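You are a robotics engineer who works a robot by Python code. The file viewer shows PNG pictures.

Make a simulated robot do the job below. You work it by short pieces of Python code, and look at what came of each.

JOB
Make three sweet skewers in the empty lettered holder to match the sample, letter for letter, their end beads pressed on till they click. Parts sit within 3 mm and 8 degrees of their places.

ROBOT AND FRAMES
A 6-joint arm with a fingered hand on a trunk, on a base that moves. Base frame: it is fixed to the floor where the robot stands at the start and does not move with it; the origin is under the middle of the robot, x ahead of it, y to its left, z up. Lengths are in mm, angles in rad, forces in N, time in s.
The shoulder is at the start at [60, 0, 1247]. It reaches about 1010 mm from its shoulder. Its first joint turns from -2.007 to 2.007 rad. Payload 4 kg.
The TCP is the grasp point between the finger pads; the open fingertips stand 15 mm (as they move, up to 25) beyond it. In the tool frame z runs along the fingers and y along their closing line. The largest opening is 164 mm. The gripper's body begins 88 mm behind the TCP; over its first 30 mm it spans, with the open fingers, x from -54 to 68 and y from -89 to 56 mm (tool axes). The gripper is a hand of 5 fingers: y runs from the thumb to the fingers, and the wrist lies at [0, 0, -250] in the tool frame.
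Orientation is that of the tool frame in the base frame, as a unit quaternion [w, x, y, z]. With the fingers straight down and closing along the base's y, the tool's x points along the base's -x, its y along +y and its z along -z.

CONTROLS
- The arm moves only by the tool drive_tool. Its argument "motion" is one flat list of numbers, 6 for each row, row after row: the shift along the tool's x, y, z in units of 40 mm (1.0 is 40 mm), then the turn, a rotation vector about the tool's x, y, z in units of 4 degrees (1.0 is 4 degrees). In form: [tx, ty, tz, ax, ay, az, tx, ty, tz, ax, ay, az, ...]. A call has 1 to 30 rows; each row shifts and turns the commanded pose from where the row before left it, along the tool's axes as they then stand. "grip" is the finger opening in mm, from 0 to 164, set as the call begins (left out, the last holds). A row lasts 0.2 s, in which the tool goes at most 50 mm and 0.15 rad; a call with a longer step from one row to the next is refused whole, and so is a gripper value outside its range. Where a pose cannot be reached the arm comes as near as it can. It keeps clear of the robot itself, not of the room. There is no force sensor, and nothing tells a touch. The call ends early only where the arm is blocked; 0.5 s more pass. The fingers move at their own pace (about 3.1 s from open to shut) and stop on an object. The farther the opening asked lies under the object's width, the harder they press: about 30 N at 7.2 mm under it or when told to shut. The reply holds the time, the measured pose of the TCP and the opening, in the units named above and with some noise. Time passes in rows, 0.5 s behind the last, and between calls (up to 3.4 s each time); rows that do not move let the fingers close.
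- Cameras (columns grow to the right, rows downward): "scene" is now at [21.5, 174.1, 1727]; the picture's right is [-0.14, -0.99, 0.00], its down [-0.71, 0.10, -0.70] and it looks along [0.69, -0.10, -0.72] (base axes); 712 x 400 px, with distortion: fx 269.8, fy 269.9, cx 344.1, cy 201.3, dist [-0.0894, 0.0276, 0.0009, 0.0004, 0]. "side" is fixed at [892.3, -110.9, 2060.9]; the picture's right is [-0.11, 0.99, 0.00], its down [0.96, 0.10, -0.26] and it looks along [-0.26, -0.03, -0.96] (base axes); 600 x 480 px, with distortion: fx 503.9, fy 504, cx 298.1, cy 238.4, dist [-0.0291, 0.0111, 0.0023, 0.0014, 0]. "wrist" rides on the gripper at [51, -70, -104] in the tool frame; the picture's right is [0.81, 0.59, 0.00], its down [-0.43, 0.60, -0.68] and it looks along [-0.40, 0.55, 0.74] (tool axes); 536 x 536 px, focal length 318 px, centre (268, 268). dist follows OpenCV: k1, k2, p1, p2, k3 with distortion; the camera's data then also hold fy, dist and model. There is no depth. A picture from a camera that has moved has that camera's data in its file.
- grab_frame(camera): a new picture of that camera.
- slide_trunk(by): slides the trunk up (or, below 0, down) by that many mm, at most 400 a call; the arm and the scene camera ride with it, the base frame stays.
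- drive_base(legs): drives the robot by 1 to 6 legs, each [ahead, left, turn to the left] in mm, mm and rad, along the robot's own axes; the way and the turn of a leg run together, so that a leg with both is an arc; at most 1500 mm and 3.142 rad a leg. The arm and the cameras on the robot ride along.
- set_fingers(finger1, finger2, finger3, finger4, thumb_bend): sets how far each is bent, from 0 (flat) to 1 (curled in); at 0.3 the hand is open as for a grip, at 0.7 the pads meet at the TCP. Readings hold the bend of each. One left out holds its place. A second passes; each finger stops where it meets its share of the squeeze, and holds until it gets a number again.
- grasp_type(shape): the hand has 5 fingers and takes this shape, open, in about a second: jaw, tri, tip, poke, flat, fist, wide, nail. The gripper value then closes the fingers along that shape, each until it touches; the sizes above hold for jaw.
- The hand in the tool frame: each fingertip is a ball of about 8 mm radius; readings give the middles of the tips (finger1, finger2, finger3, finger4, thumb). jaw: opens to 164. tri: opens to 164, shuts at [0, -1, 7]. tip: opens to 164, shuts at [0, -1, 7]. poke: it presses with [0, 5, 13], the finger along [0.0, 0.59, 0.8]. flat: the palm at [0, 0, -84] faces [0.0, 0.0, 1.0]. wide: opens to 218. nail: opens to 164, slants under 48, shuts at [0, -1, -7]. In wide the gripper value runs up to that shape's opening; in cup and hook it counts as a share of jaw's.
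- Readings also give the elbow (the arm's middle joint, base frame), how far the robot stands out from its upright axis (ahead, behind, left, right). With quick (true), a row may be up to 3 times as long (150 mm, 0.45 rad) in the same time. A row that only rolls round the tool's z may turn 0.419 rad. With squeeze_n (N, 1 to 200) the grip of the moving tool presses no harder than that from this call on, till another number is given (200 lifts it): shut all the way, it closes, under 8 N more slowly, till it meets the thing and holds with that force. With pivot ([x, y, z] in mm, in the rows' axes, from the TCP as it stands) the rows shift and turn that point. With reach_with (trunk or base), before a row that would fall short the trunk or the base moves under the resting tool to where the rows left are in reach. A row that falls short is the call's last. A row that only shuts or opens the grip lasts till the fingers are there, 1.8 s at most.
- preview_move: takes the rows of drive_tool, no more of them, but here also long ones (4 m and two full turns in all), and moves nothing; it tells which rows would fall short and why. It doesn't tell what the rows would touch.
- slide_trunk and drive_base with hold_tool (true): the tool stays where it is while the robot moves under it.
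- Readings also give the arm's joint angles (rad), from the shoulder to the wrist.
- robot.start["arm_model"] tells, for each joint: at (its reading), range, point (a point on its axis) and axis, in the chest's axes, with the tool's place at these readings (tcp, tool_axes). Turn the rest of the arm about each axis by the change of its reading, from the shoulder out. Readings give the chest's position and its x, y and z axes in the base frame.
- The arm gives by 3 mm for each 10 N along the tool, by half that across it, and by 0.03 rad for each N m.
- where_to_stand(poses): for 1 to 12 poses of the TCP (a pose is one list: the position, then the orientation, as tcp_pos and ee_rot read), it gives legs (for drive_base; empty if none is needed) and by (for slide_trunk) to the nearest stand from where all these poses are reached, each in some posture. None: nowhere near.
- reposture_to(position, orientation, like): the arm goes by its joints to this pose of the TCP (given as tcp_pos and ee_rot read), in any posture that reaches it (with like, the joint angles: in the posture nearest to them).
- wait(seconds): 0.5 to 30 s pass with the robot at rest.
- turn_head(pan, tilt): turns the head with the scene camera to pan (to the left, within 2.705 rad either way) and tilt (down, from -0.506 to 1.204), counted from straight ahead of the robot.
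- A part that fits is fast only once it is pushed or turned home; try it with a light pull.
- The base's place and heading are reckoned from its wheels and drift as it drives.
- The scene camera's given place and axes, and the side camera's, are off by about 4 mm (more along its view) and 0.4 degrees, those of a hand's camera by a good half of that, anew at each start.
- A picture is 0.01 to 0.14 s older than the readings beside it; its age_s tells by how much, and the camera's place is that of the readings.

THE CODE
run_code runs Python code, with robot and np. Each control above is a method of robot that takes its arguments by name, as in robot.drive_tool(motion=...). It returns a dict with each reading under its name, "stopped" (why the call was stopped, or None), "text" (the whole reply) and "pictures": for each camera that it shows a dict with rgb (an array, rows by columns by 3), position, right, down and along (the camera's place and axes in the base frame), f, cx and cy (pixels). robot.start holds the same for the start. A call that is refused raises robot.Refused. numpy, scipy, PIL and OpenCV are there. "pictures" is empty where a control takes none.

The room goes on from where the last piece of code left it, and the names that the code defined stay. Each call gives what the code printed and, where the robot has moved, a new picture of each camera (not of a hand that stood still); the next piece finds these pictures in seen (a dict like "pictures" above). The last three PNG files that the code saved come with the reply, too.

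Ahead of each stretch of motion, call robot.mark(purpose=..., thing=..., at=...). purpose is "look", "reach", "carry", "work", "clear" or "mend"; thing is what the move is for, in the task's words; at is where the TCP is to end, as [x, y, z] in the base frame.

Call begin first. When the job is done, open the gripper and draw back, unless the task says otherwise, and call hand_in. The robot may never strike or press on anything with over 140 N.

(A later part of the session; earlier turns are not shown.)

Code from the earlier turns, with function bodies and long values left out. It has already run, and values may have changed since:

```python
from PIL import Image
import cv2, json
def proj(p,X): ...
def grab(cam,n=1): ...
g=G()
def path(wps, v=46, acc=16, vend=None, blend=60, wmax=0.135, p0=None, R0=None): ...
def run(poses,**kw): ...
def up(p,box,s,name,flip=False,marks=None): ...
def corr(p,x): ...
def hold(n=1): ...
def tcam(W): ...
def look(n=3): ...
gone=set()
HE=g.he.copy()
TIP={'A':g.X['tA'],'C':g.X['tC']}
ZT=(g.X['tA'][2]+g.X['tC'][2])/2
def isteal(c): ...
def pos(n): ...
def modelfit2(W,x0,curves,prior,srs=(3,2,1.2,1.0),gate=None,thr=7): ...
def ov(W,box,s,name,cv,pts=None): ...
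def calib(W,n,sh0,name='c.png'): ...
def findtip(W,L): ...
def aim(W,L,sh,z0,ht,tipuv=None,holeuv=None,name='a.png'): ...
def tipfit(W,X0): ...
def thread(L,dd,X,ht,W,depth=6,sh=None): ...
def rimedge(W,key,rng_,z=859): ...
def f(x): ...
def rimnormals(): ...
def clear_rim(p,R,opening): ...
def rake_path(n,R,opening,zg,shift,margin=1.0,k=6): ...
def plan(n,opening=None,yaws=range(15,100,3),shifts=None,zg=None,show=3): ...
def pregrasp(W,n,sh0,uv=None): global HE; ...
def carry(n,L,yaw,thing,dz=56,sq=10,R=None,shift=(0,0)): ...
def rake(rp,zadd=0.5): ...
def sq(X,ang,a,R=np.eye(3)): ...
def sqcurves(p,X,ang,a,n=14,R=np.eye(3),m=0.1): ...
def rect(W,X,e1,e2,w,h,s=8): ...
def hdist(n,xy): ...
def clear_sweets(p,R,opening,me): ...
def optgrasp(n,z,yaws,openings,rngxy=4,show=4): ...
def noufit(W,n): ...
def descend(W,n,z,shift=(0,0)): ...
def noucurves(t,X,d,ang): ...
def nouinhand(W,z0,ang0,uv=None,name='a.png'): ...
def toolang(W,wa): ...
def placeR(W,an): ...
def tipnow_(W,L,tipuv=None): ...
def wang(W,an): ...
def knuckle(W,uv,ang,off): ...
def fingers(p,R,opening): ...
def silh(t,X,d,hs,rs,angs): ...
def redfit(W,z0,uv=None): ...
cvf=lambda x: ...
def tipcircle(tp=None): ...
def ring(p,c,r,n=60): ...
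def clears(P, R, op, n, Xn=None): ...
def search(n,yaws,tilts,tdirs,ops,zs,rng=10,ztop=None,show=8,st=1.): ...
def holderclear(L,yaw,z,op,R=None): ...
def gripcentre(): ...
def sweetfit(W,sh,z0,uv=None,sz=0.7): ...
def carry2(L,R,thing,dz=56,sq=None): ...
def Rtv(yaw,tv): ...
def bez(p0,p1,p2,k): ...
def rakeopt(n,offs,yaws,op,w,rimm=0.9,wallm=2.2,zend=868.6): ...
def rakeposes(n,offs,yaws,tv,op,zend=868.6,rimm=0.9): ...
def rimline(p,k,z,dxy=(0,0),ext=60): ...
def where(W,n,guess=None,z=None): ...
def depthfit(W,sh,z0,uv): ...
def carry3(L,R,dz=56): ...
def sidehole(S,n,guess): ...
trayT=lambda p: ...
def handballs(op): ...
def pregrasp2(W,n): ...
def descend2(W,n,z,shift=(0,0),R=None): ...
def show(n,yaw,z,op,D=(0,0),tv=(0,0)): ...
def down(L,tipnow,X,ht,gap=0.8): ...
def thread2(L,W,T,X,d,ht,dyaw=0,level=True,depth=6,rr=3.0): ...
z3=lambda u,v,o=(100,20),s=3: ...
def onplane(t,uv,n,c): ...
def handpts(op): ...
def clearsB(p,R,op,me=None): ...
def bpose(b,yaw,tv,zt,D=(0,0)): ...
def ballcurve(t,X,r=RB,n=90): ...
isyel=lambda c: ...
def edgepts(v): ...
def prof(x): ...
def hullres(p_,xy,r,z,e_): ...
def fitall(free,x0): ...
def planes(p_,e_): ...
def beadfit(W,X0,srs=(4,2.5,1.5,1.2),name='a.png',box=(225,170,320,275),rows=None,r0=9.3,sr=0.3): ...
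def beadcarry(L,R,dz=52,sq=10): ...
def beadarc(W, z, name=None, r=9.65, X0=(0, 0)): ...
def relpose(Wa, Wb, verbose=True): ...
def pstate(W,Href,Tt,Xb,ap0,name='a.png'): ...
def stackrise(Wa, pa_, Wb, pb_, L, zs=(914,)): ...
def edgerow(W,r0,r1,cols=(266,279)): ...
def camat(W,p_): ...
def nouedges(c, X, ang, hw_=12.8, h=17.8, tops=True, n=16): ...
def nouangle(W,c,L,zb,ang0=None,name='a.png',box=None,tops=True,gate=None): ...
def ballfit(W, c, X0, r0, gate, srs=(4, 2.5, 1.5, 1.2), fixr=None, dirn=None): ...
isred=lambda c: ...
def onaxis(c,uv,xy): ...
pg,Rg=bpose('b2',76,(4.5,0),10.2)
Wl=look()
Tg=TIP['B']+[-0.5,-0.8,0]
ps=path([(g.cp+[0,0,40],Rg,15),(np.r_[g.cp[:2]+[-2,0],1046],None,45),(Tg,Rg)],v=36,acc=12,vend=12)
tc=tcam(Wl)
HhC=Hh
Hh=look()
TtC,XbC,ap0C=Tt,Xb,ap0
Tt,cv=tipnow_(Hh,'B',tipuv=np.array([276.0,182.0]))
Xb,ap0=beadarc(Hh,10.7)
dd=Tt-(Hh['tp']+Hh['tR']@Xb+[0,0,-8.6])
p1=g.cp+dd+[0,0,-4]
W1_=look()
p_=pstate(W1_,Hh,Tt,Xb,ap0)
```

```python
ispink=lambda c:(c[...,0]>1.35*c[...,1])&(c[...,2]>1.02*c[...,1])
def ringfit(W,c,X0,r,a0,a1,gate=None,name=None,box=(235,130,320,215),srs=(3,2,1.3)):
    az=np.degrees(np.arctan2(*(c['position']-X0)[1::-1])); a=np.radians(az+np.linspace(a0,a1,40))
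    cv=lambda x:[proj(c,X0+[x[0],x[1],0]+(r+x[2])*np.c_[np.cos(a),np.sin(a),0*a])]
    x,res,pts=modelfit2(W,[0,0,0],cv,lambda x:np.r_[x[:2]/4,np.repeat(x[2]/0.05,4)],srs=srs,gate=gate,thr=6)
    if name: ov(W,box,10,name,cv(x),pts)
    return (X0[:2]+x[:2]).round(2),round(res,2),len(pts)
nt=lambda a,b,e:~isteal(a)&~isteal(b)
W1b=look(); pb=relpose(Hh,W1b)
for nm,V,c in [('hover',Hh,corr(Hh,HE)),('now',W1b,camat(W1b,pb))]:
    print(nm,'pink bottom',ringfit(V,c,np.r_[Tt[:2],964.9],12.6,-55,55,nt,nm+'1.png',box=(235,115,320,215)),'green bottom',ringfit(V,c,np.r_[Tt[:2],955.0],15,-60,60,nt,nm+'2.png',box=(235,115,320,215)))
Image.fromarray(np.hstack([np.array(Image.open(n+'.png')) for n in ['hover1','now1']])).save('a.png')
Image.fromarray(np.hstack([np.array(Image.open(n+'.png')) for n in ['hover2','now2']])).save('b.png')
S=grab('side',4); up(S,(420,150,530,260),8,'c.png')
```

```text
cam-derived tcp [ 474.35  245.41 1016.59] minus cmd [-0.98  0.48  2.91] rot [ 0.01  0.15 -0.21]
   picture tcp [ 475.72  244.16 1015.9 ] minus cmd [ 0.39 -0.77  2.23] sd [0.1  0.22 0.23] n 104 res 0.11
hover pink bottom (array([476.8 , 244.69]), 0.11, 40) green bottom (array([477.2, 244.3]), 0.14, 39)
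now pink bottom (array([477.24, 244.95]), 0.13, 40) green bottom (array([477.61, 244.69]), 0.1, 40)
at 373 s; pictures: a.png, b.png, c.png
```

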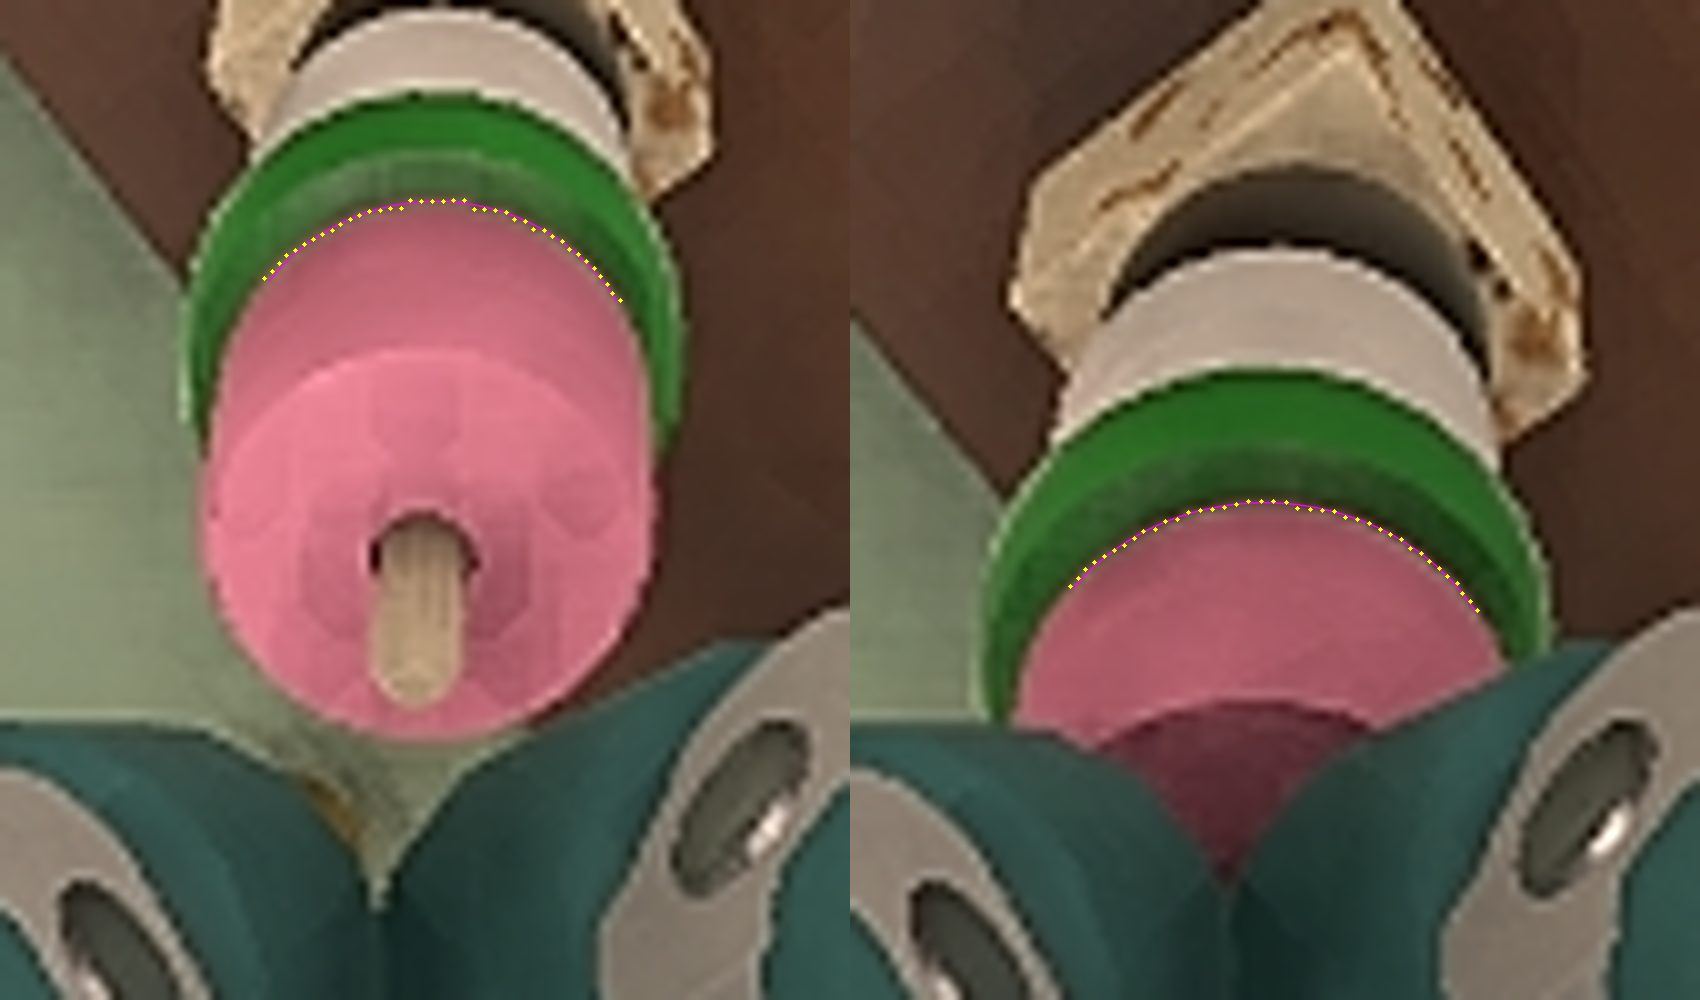

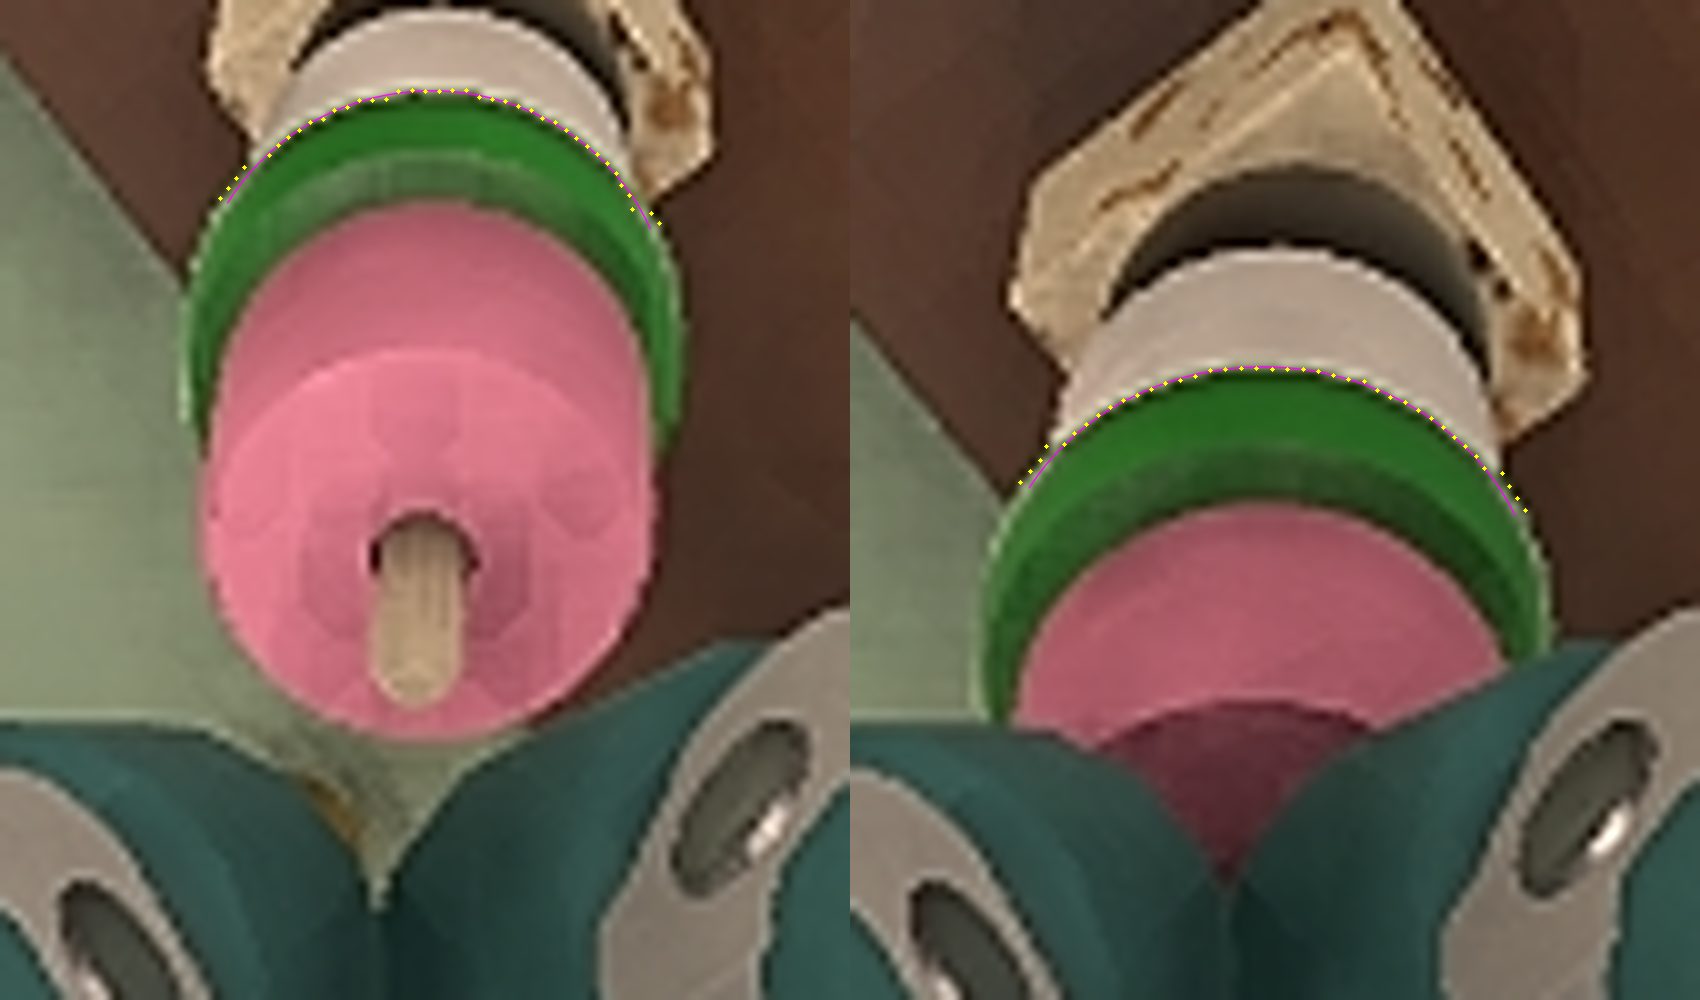

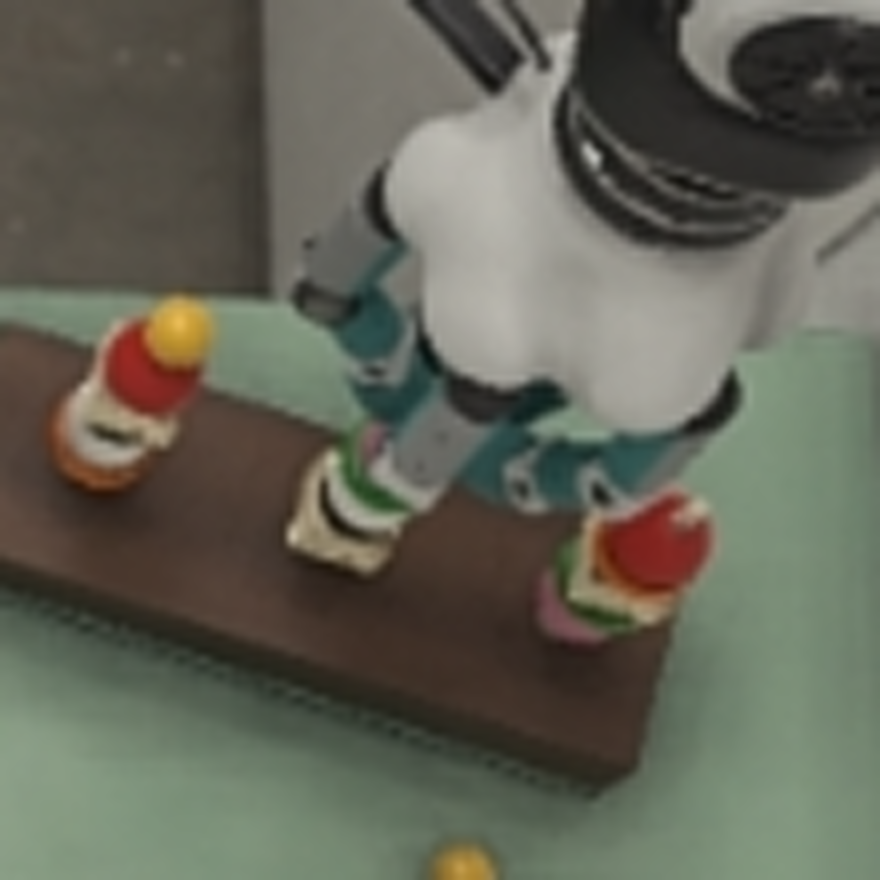

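```python
print(g.cp,g.r['time'],g.r['tcp_pos'])
for i,(cp,cR,r) in enumerate(g.log):
    if cp[1]>150 and cp[0]<510 and cp[2]>975 and i>0:
        print(i,r['time'],cp.round(1),'dz cmd %.0f'%(cp[2]-g.log[i-1][0][2]),'err',(np.array(r['tcp_pos'])-cp).round(1),'chest',r['chest position'][2],'gap',r['finger_gap'])
d=np.abs(Hh['rgb'].astype(int)-W1b['rgb'].astype(int)).sum(2)
Image.fromarray(np.clip(d*3,0,255).astype(np.uint8)[150:330,170:380]).resize((1050,900),Image.NEAREST).save('a.png')
```

```text
[ 475.333  244.931 1013.674] 373.0 [474.4, 244.9, 1016.2]
5 15.9 [489.9 319.5 987.7] dz cmd -10 err [ 0.2 -0.4 -0.2] chest 1245.7 gap 0.0
6 17.1 [490.4 316.8 979.2] dz cmd -8 err [ 1.5  0.6 -0.2] chest 1245.7 gap 0.0
11 28.5 [473.1 244.5 984.8] dz cmd 41 err [-0.2 -0.   0.4] chest 1245.0 gap 0.2
12 30.2 [471.  244.6 976.2] dz cmd -9 err [-0.2  0.4 -1.6] chest 1245.0 gap 0.2
18 39.1 [ 471.3  243.4 1034. ] dz cmd 95 err [ 0.1 -0.4 -0.9] chest 1247.2 gap 26.7
27 53.9 [ 453.9  170.5 1034. ] dz cmd 96 err [-1.5  0.9 -0.5] chest 1246.3 gap 31.0
32 66.5 [ 458.7  172.2 1046.2] dz cmd 132 err [ 0.5  0.1 -2.7] chest 1246.1 gap 26.4
33 68.0 [ 458.4  173.1 1010.5] dz cmd -36 err [-0.1 -0.5 -0.8] chest 1246.1 gap 26.6
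35 72.2 [ 458.8  173.4 1034. ] dz cmd 111 err [-0.9  0.1 -1.3] chest 1246.0 gap 37.8
38 84.2 [ 458.7  172.2 1055. ] dz cmd 184 err [-2.2 -0.1 -1.4] chest 1245.9 gap 20.4
39 85.7 [ 462.9  173.9 1008.7] dz cmd -46 err [-1.2 -0.1 -1.1] chest 1245.9 gap 20.9
41 89.8 [ 461.9  172.8 1034. ] dz cmd 101 err [-1.  -0.1 -0.3] chest 1245.8 gap 36.2
44 102.5 [ 494.1  317.8 1059. ] dz cmd 183 err [ 0.3  0.1 -1.2] chest 1246.5 gap 22.5
45 104.0 [ 493.8  317.  1014.6] dz cmd -44 err [-0.7 -0.8 -1.2] chest 1246.5 gap 21.6
47 108.4 [ 493.7  317.3 1034. ] dz cmd 106 err [ 0.7  0.9 -0.7] chest 1246.4 gap 40.9
50 120.1 [ 494.1  317.8 1051. ] dz cmd 181 err [-0.8  0.4  0. ] chest 1246.0 gap 26.0
51 121.8 [ 492.6  316.3 1008.7] dz cmd -42 err [-0.2 -1.  -0.9] chest 1246.0 gap 25.9
53 125.9 [ 492.9  316.7 1034. ] dz cmd 91 err [0.3 0.6 0.2] chest 1245.9 gap 39.0
57 138.4 [ 460.3  173.3 1055. ] dz cmd 185 err [-1.4  0.  -1.9] chest 1246.3 gap 19.9
58 139.9 [ 457.8  170.5 1010. ] dz cmd -45 err [-0.2  0.7 -2. ] chest 1246.3 gap 19.9
60 143.9 [ 458.5  170.9 1034. ] dz cmd 81 err [-1.6  0.2 -2.5] chest 1246.2 gap 41.1
64 157.2 [ 458.8  172.4 1057. ] dz cmd 184 err [ 1.  -0.4 -1.3] chest 1246.8 gap 20.7
65 159.1 [ 454.7  167.9 1012.8] dz cmd -44 err [ 1.3  1.7 -1.5] chest 1246.8 gap 20.8
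67 163.1 [ 454.9  168.8 1034. ] dz cmd 66 err [-2.2 -0.1 -2.1] chest 1246.7 gap 43.6
71 176.5 [ 476.6  245.1 1059. ] dz cmd 186 err [ 1.7 -1.1 -0.8] chest 1247.3 gap 24.3
72 178.1 [ 475.5  241.4 1013.5] dz cmd -45 err [ 0.1  1.2 -0.7] chest 1247.3 gap 24.4
74 182.5 [ 474.9  242.  1034. ] dz cmd 107 err [-0.2  0.7 -1.1] chest 1247.2 gap 36.8
78 196.9 [ 458.8  172.4 1055. ] dz cmd 185 err [-0.5  0.3 -1.5] chest 1245.6 gap 22.9
79 198.5 [ 457.2  171.7 1009.2] dz cmd -46 err [-0.6 -0.1 -1.1] chest 1245.6 gap 22.9
80 199.5 [457.4 172.1 982.6] dz cmd -27 err [-0.5 -0.1 -0.7] chest 1245.6 gap 23.2
81 201.7 [ 457.4  172.1 1034. ] dz cmd 51 err [-0.8 -0.3  0.2] chest 1245.6 gap 38.6
85 217.5 [ 476.6  245.1 1053. ] dz cmd 183 err [-0.4 -0.7 -0.4] chest 1246.6 gap 22.2
86 219.0 [ 475.2  245.3 1010.2] dz cmd -43 err [-0.2  0.3  0.8] chest 1246.6 gap 22.3
88 223.0 [ 474.7  245.5 1034. ] dz cmd 92 err [-0.4 -1.2  0.8] chest 1246.6 gap 34.9
91 235.4 [ 476.6  245.1 1060. ] dz cmd 184 err [-0.6  1.1 -0.4] chest 1246.8 gap 22.4
92 237.1 [ 475.4  244.7 1014.2] dz cmd -46 err [-1.4 -0.5  0.2] chest 1246.8 gap 22.4
94 240.7 [ 475.2  244.4 1034. ] dz cmd 76 err [-0.4 -0.6  0.8] chest 1246.7 gap 36.3
104 260.8 [ 476.6  245.1 1055. ] dz cmd 163 err [ 0.1  0.5 -0.4] chest 1247.3 gap 24.7
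105 262.2 [ 476.6  245.2 1009.2] dz cmd -46 err [-0.9 -0.7 -0.6] chest 1247.3 gap 24.7
107 265.7 [ 476.5  245.4 1034. ] dz cmd 60 err [-0.2  1.4  1.2] chest 1247.2 gap 40.1
110 278.8 [ 476.6  245.1 1058. ] dz cmd 184 err [-2.2 -1.5  1.2] chest 1247.4 gap 21.7
111 280.5 [ 476.5  245.5 1012.5] dz cmd -45 err [-0.  -0.5  0.6] chest 1247.4 gap 21.9
112 281.6 [476.5 245.7 986.9] dz cmd -26 err [-0.6 -0.7  0.8] chest 1247.4 gap 21.9
113 283.7 [ 476.5  245.7 1034. ] dz cmd 47 err [ 0.5 -0.5  0.9] chest 1247.3 gap 35.4
117 297.4 [ 494.1  317.8 1059. ] dz cmd 185 err [-0.5  0.4  1.9] chest 1245.7 gap 22.6
118 299.1 [ 492.   314.4 1011.7] dz cmd -47 err [-0.5  0.6  1.4] chest 1245.7 gap 21.9
120 303.2 [ 492.1  314.8 1034. ] dz cmd 79 err [ 0.3 -1.7  0. ] chest 1245.6 gap 41.9
125 316.8 [ 494.1  317.8 1054. ] dz cmd 185 err [0.3 0.5 0.7] chest 1246.4 gap 25.7
126 318.4 [ 493.5  316.8 1008.6] dz cmd -45 err [-0.5 -0.2  2. ] chest 1246.4 gap 24.0
128 322.3 [ 493.8  316.8 1034. ] dz cmd 64 err [ 0.4 -0.6  0.3] chest 1246.3 gap 40.2
133 336.9 [ 494.1  317.8 1054. ] dz cmd 184 err [-0.8  1.7  0.1] chest 1246.4 gap 22.7
134 338.4 [ 492.4  316.9 1008.2] dz cmd -46 err [-0.4  0.8  1.6] chest 1246.4 gap 22.7
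135 339.5 [492.6 317.  979. ] dz cmd -29 err [-1.4  0.2  1.5] chest 1246.4 gap 22.7
136 341.8 [ 492.6  317.  1034. ] dz cmd 55 err [0.1 0.5 0.7] chest 1246.3 gap 37.2
142 351.3 [ 458.3  172.4 1050.2] dz cmd 184 err [-1.1 -0.6  0.5] chest 1247.2 gap 13.4
143 352.9 [ 458.1  170.8 1010. ] dz cmd -40 err [-1.8  0.6 -0.1] chest 1247.2 gap 13.4
144 354.4 [ 458.1  170.8 1002.5] dz cmd -8 err [-0.6 -1.1  1.2] chest 1247.2 gap 14.3
145 355.7 [458.1 170.8 997.5] dz cmd -5 err [-2.2  0.3  6.4] chest 1246.6 gap 14.3
146 357.1 [458.1 170.8 993.3] dz cmd -4 err [-0.8  1.3  7.9] chest 1246.6 gap 14.4
147 358.5 [ 458.1  170.8 1007.5] dz cmd 14 err [-0.5 -0.2  0.9] chest 1247.2 gap 14.2
148 360.3 [ 458.1  170.8 1000.8] dz cmd -7 err [-0.1  0.1  3.1] chest 1247.3 gap 13.6
149 362.8 [ 458.1  170.8 1034. ] dz cmd 33 err [0.1 1.3 1.1] chest 1247.3 gap 29.7
154 371.3 [ 475.1  244.3 1052.2] dz cmd 173 err [ 1.  -0.2 -0.1] chest 1246.8 gap 15.0
155 373.0 [ 475.3  244.9 1013.7] dz cmd -38 err [-0.9 -0.   2.5] chest 1246.8 gap 14.9
at 373 s; pictures: a.png
```

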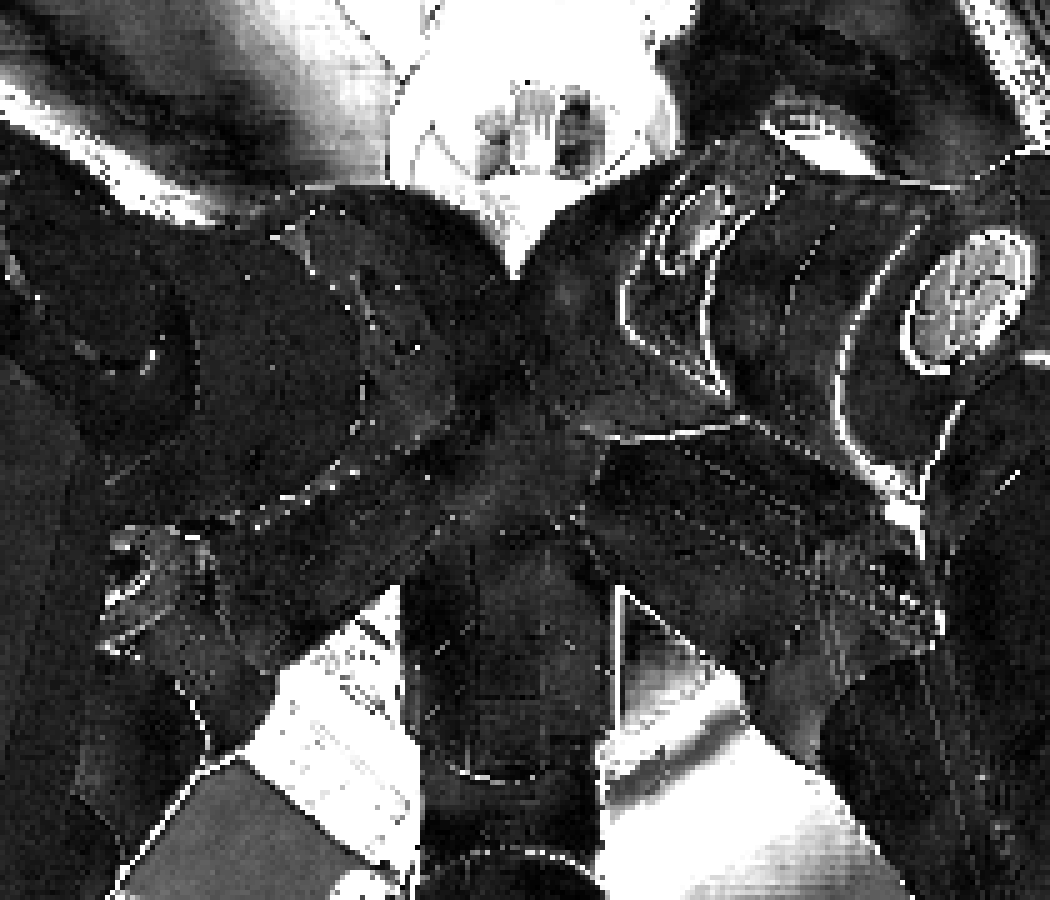

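```python
p2=p1+[-1.2,-0.35,0]
r=run([(p1+[-0.3,-0.1,2.2],Rg),(p2+[0,0,2.4],Rg),(p2+[0,0,1.0],Rg),(p2+[0,0,-0.3],Rg)])
W2b=look(); p_=pstate(W2b,Hh,Tt,Xb,ap0); c=camat(W2b,p_)
print('pink bottom',ringfit(W2b,c,np.r_[Tt[:2],964.9],12.6,-55,55,nt),'green bottom',ringfit(W2b,c,np.r_[Tt[:2],955.0],15,-60,60,nt)); nouangle(W2b,c,'B',904.9,name='c.png')
```

```text
t 374.0 stop None tcp [ 474.9  244.5 1014.1] err [ 0.767 -0.081  0.726] rot err deg [ 0.034 -0.005 -0.249] gap 14.9 q [-0.806, 0.616, 0.0, 1.702, -0.103, 0.805, 0.054] chest z 1246.8
  tips [[13.9, -3.6, 6.1], [8.5, 11.4, 6.7], [-8.9, 10.8, 5.9], [-14.3, -4.8, 5.9], [0.3, -14.0, 6.0]]
  cam-derived tcp [ 472.42  244.09 1014.2 ] minus cmd [-1.71 -0.49  0.82] rot [-0.    0.22 -0.29]
   hand held up by 1.7 mm (~6 N); bead moved in hand px [-0.1 -0.1] (~-0.1 mm up); bead centre 5.9 mm over the tip xy err [ 0.1 -1. ]
pink bottom (array([476.3, 244.4]), 0.11, 40) green bottom (array([476.69, 244.14]), 0.17, 39)
   nougat B offset [ 0.2 -0.7] angle -12.7 (off by 0.9) res 0.14 n 54
at 374 s; pictures: scene, wrist, side, a.png, c.png
```

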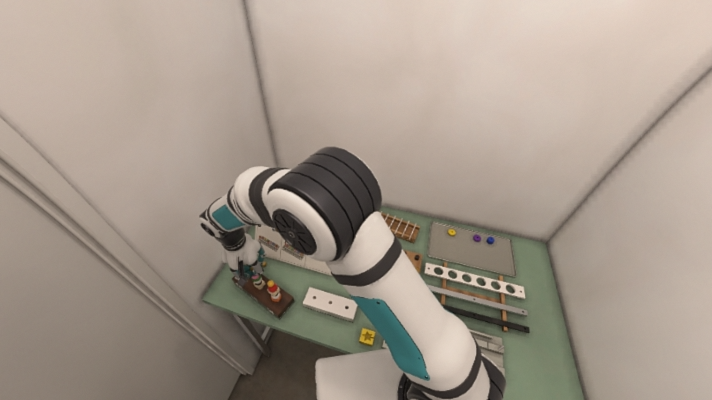

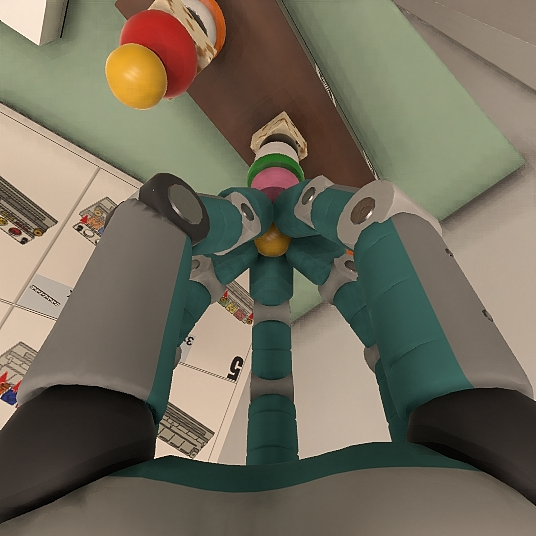

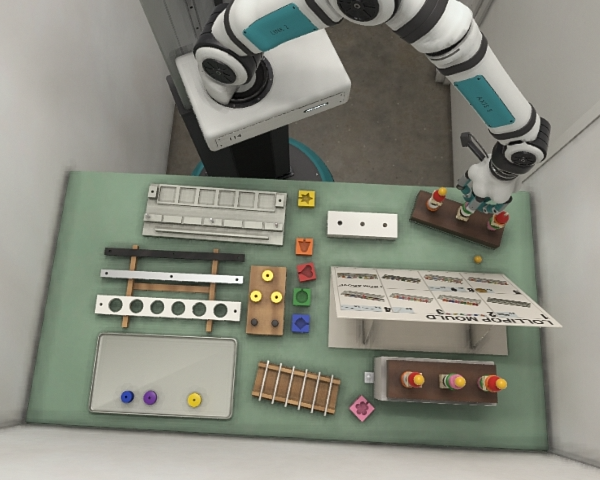

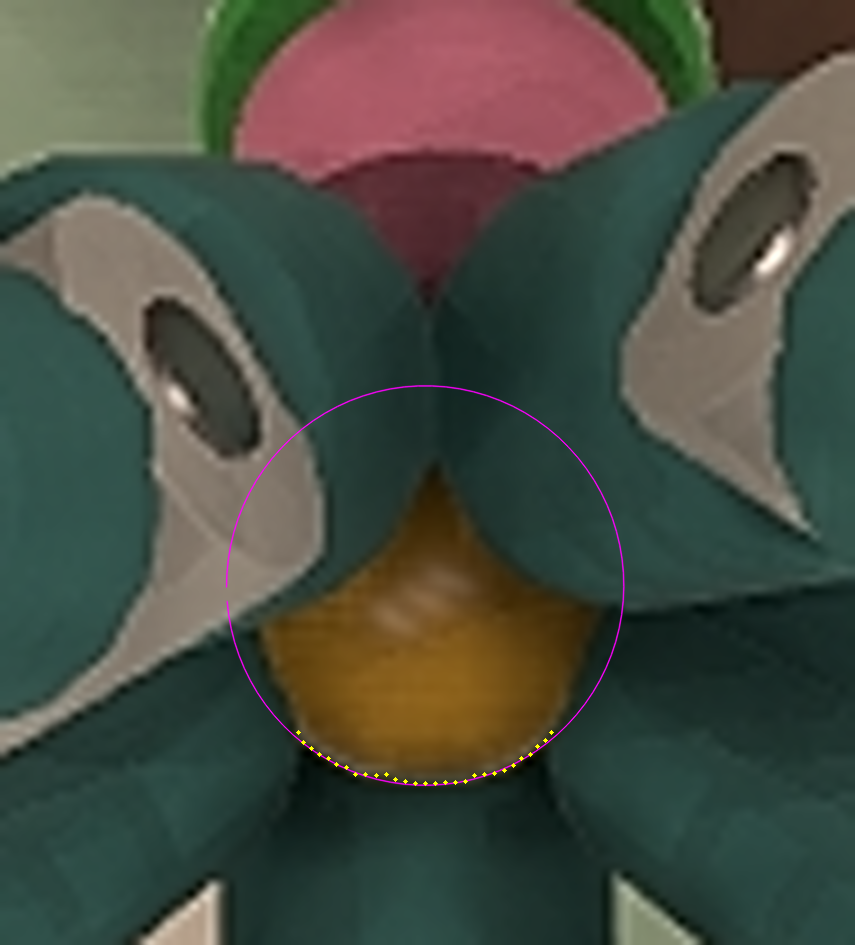

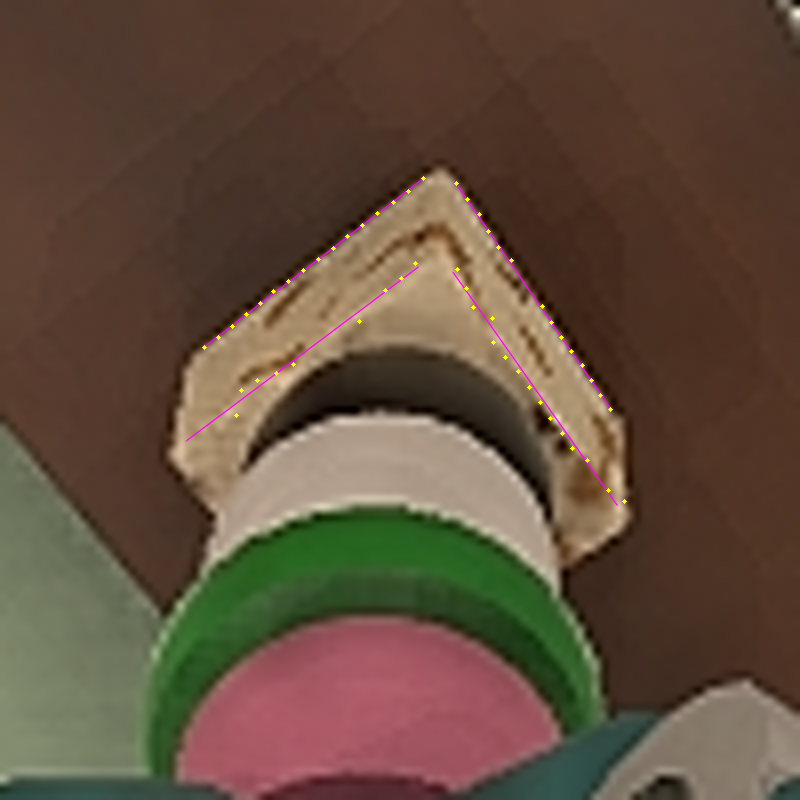

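```python
robot.mark(purpose='work',thing='press end bead home on stick B',at=[475.,244.7,1006.])
p3=np.r_[p1[:2]+[-0.65,-0.2],1002.5]
r=run(hold(1)+path([(p3,Rg)],v=3.5,acc=3,vend=2),grip=0,squeeze_n=18)
W3b=look(); p_=pstate(W3b,Hh,Tt,Xb,ap0); c=camat(W3b,p_)
print('pink bottom',ringfit(W3b,c,np.r_[Tt[:2],964.9],12.6,-55,55,nt)); nouangle(W3b,c,'B',904.9,name='c.png')
```

```text
t 375.3 stop None tcp [ 475.   244.6 1009.2] err [ 0.317 -0.131  6.7  ] rot err deg [ 0.275  0.081 -0.239] gap 14.8 q [-0.806, 0.63, 0.0, 1.7, -0.105, 0.787, 0.058] chest z 1246.1
  tips [[12.6, -4.2, 5.6], [7.3, 11.3, 6.0], [-8.2, 10.3, 6.1], [-12.8, -5.3, 5.9], [-0.1, -13.2, 5.4]]
  cam-derived tcp [ 473.83  244.75 1008.61] minus cmd [-0.85  0.02  6.11] rot [ 0.22 -0.01 -0.31]
   hand held up by 6.0 mm (~20 N); bead moved in hand px [ 0.4 -0.2] (~-0.1 mm up); bead centre -0.8 mm over the tip xy err [ 0.  -0.3]
pink bottom (array([476.41, 245.17]), 0.11, 40)
   nougat B offset [ 0.2 -0.3] angle -12.7 (off by 0.9) res 0.13 n 55
at 375 s; pictures: scene, wrist, side, a.png, c.png
```

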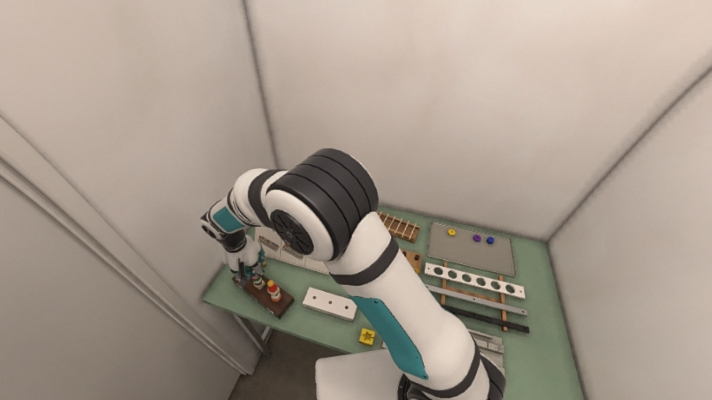

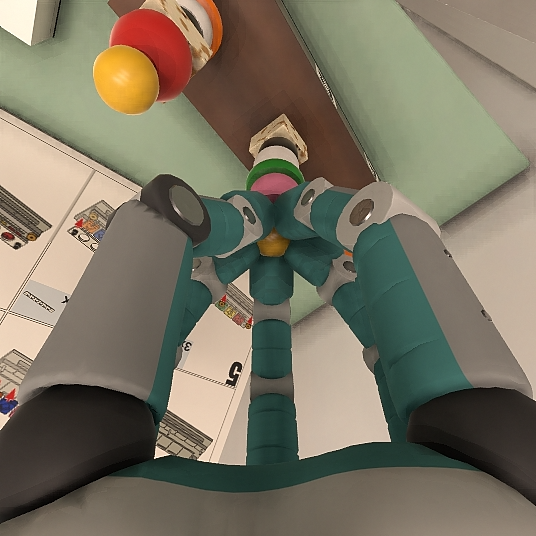

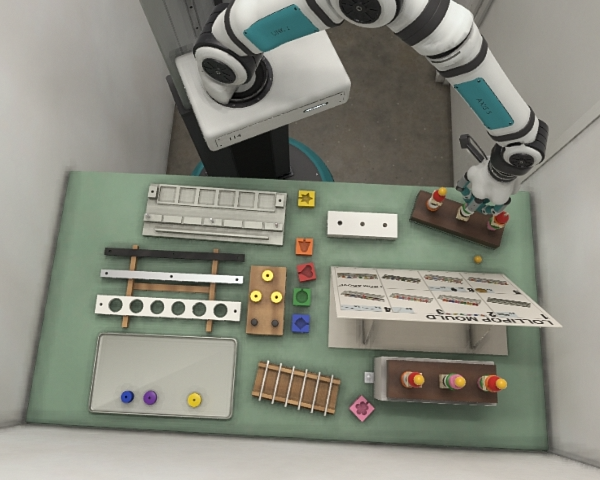

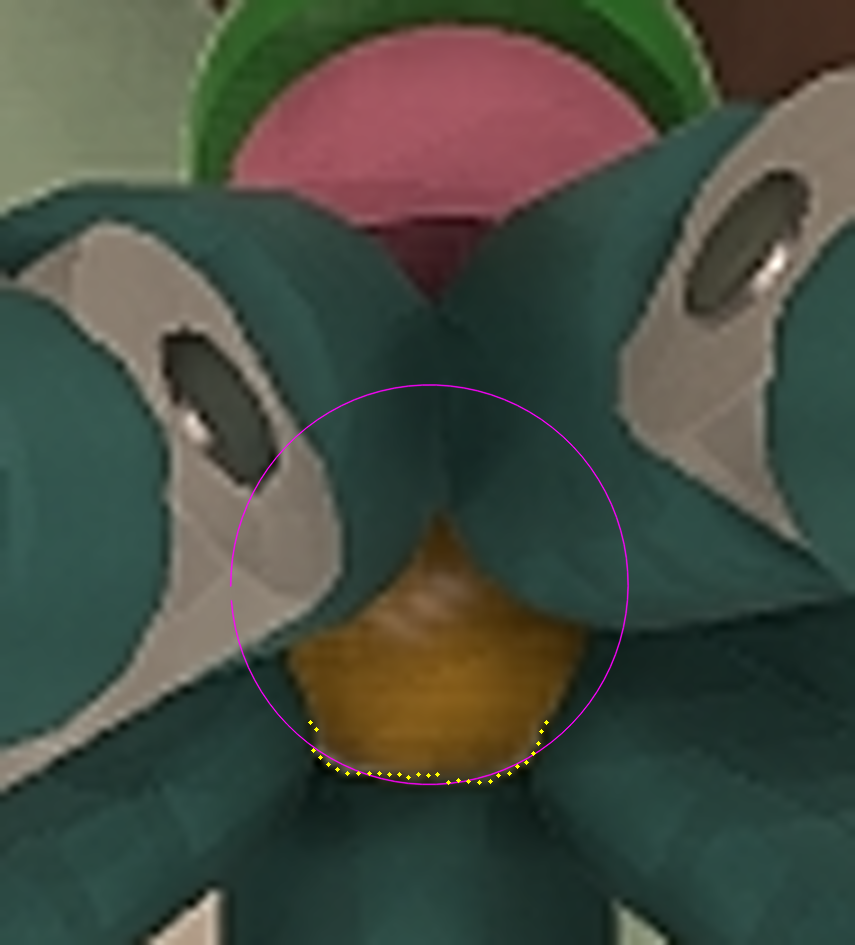

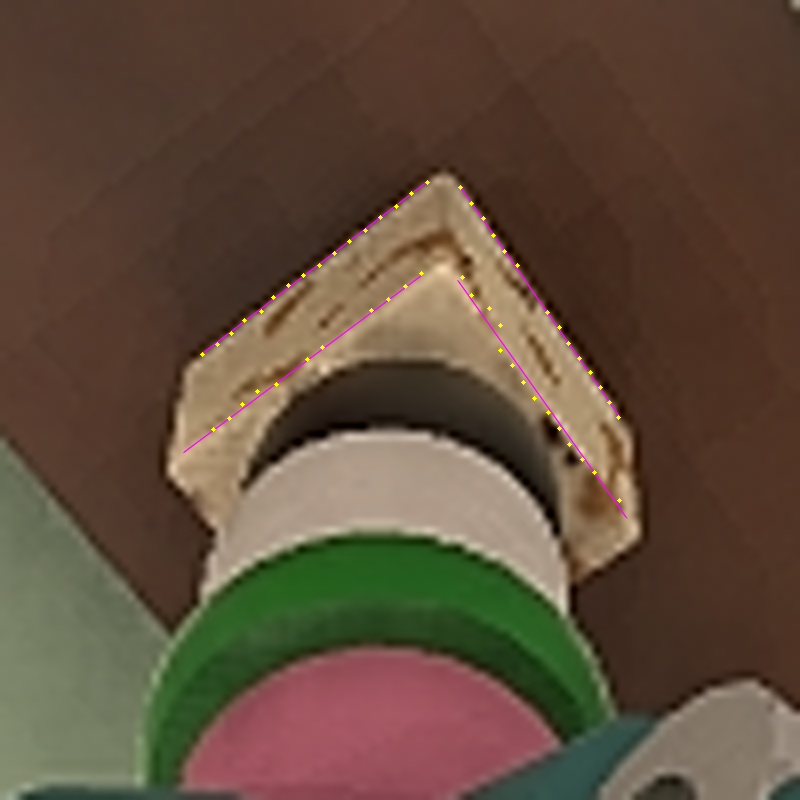

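```python
p4=np.r_[p3[:2],1000.2]
r=run([(p3+[0,0,-1.2],Rg),(p4,Rg)])
W4b=look(); p4_=pstate(W4b,Hh,Tt,Xb,ap0); print(relpose(W3b,W4b)-W3b['tp'])
def hilite(W):
    im=cv2.GaussianBlur(W['rgb'].astype(float),(0,0),1.0)[230:252,262:284,2]; w=np.clip(im-(im.max()*0.6+np.median(im)*0.4),0,None); yy,xx=np.mgrid[230:252,262:284]; return np.array([(w*xx).sum(),(w*yy).sum()])/w.sum()
print([hilite(V).round(2) for V in (Hh,W1b,W2b,W3b,W4b)])
```

```text
t 376.0 stop None tcp [ 474.7  246.2 1008. ] err [0.017 1.469 7.8  ] rot err deg [ 0.461 -0.292 -0.246] gap 14.9 q [-0.808, 0.632, 0.0, 1.7, -0.108, 0.782, 0.061] chest z 1246.0
  tips [[12.6, -4.2, 5.6], [7.3, 11.3, 6.0], [-8.2, 10.3, 6.1], [-11.2, -5.3, 6.1], [-0.1, -13.2, 5.4]]
  cam-derived tcp [ 473.94  246.75 1008.94] minus cmd [-0.74  2.02  8.74] rot [ 0.56 -0.24 -0.21]
   hand held up by 7.2 mm (~24 N); bead moved in hand px [0.1 0.2] (~0.2 mm up); bead centre -1.5 mm over the tip xy err [0.4 0.3]
   picture tcp [ 474.89  245.33 1008.26] minus cmd [0.21 0.6  8.06] sd [0.11 0.22 0.22] n 90 res 0.09
[ 0.475  0.653 -0.643]
[array([270.67, 235.11]), array([270.09, 235.14]), array([270.17, 235.18]), array([262.11, 231.84]), array([262.61, 231.77])]
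at 376 s; pictures: scene, wrist, side, a.png
```

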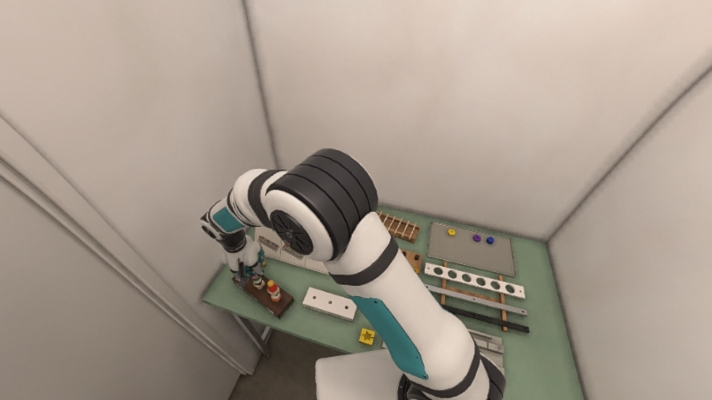

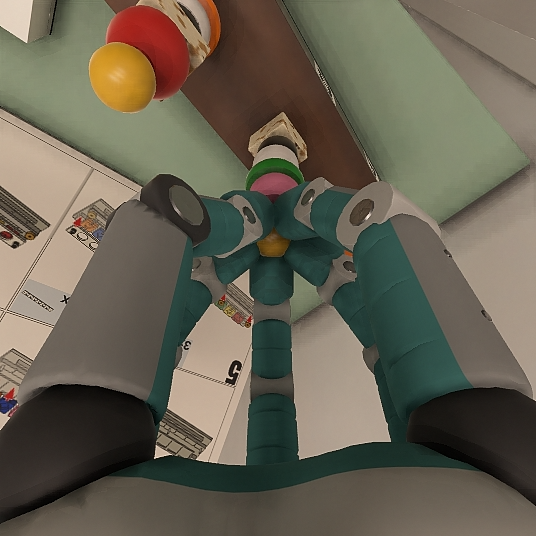

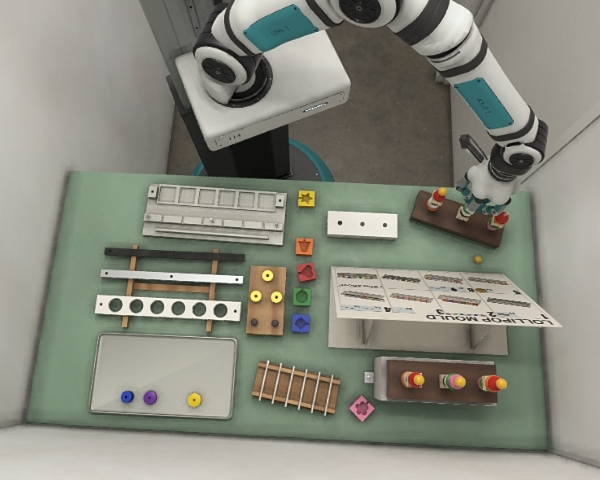

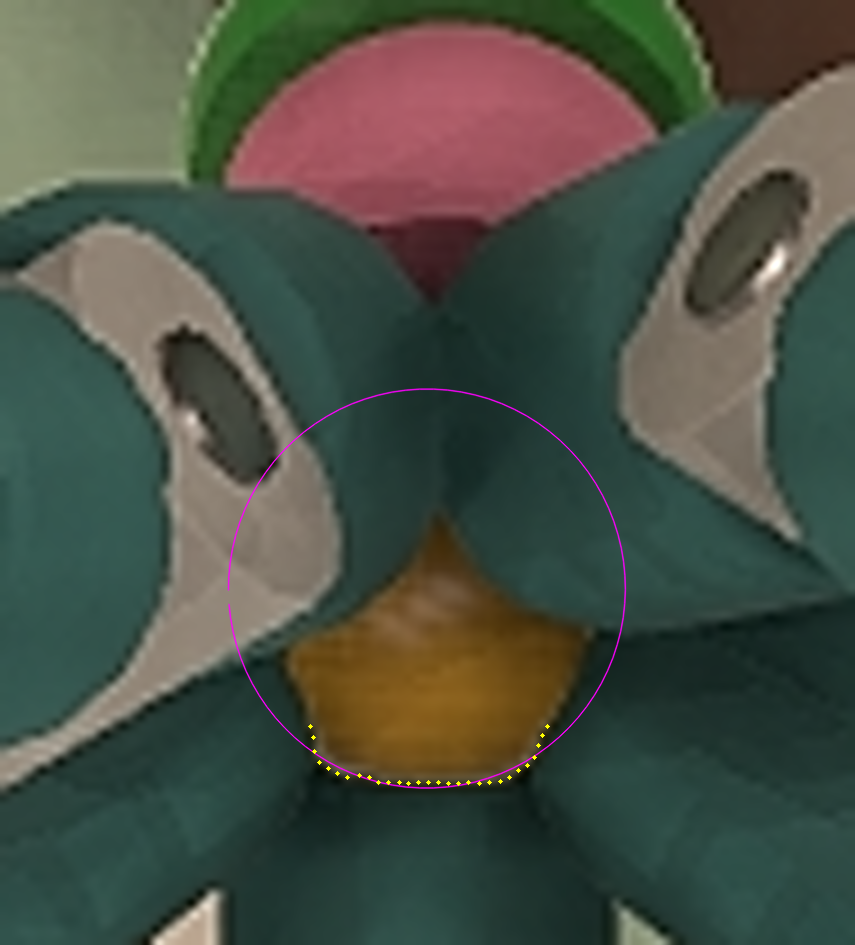

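```python
robot.mark(purpose='work',thing='light pull on end bead of B',at=[474.7,244.7,1012.])
p5=np.r_[p3[:2],1011.6]
r=run(path([(p5,Rg)],v=4,acc=3,vend=2))
W5b=look(); p5_=pstate(W5b,Hh,Tt,Xb,ap0); c=camat(W5b,p5_)
for dz in (0,3): print(dz,'pink bottom',ringfit(W5b,c,np.r_[Tt[:2],964.9+dz],12.6,-55,55,nt))
nouangle(W5b,c,'B',904.9+3,name='c.png')
Image.fromarray(np.hstack([np.array(Image.fromarray(V['rgb'][100:270,225:325]).resize((500,850),Image.BICUBIC)) for V in (W2b,W4b,W5b)])).save('b.png')
```

```text
t 377.3 stop None tcp [ 474.8  245.3 1013.5] err [0.117 0.569 1.9  ] rot err deg [ 0.034 -0.005 -0.249] gap 14.9 q [-0.806, 0.62, 0.0, 1.705, -0.106, 0.796, 0.058] chest z 1247.0
  tips [[12.6, -4.2, 5.6], [7.4, 11.0, 4.6], [-8.2, 10.3, 6.1], [-12.1, -3.8, 4.1], [-0.1, -13.2, 5.4]]
  cam-derived tcp [ 474.85  245.08 1013.82] minus cmd [0.17 0.35 2.22] rot [ 0.2  -0.11 -0.26]
   hand held up by 1.2 mm (~4 N); bead moved in hand px [ 0.  -1.8] (~-1.3 mm up); bead centre 2.4 mm over the tip xy err [ 0.6 -0.8]
0 pink bottom (array([475.77, 244.81]), 0.17, 28)
3 pink bottom (array([477.4 , 244.68]), 0.07, 40)
   nougat B offset [ 0.3 -0.8] angle -11.6 (off by 2.0) res 0.15 n 54
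at 377 s; pictures: scene, wrist, side, a.png, c.png, b.png
```

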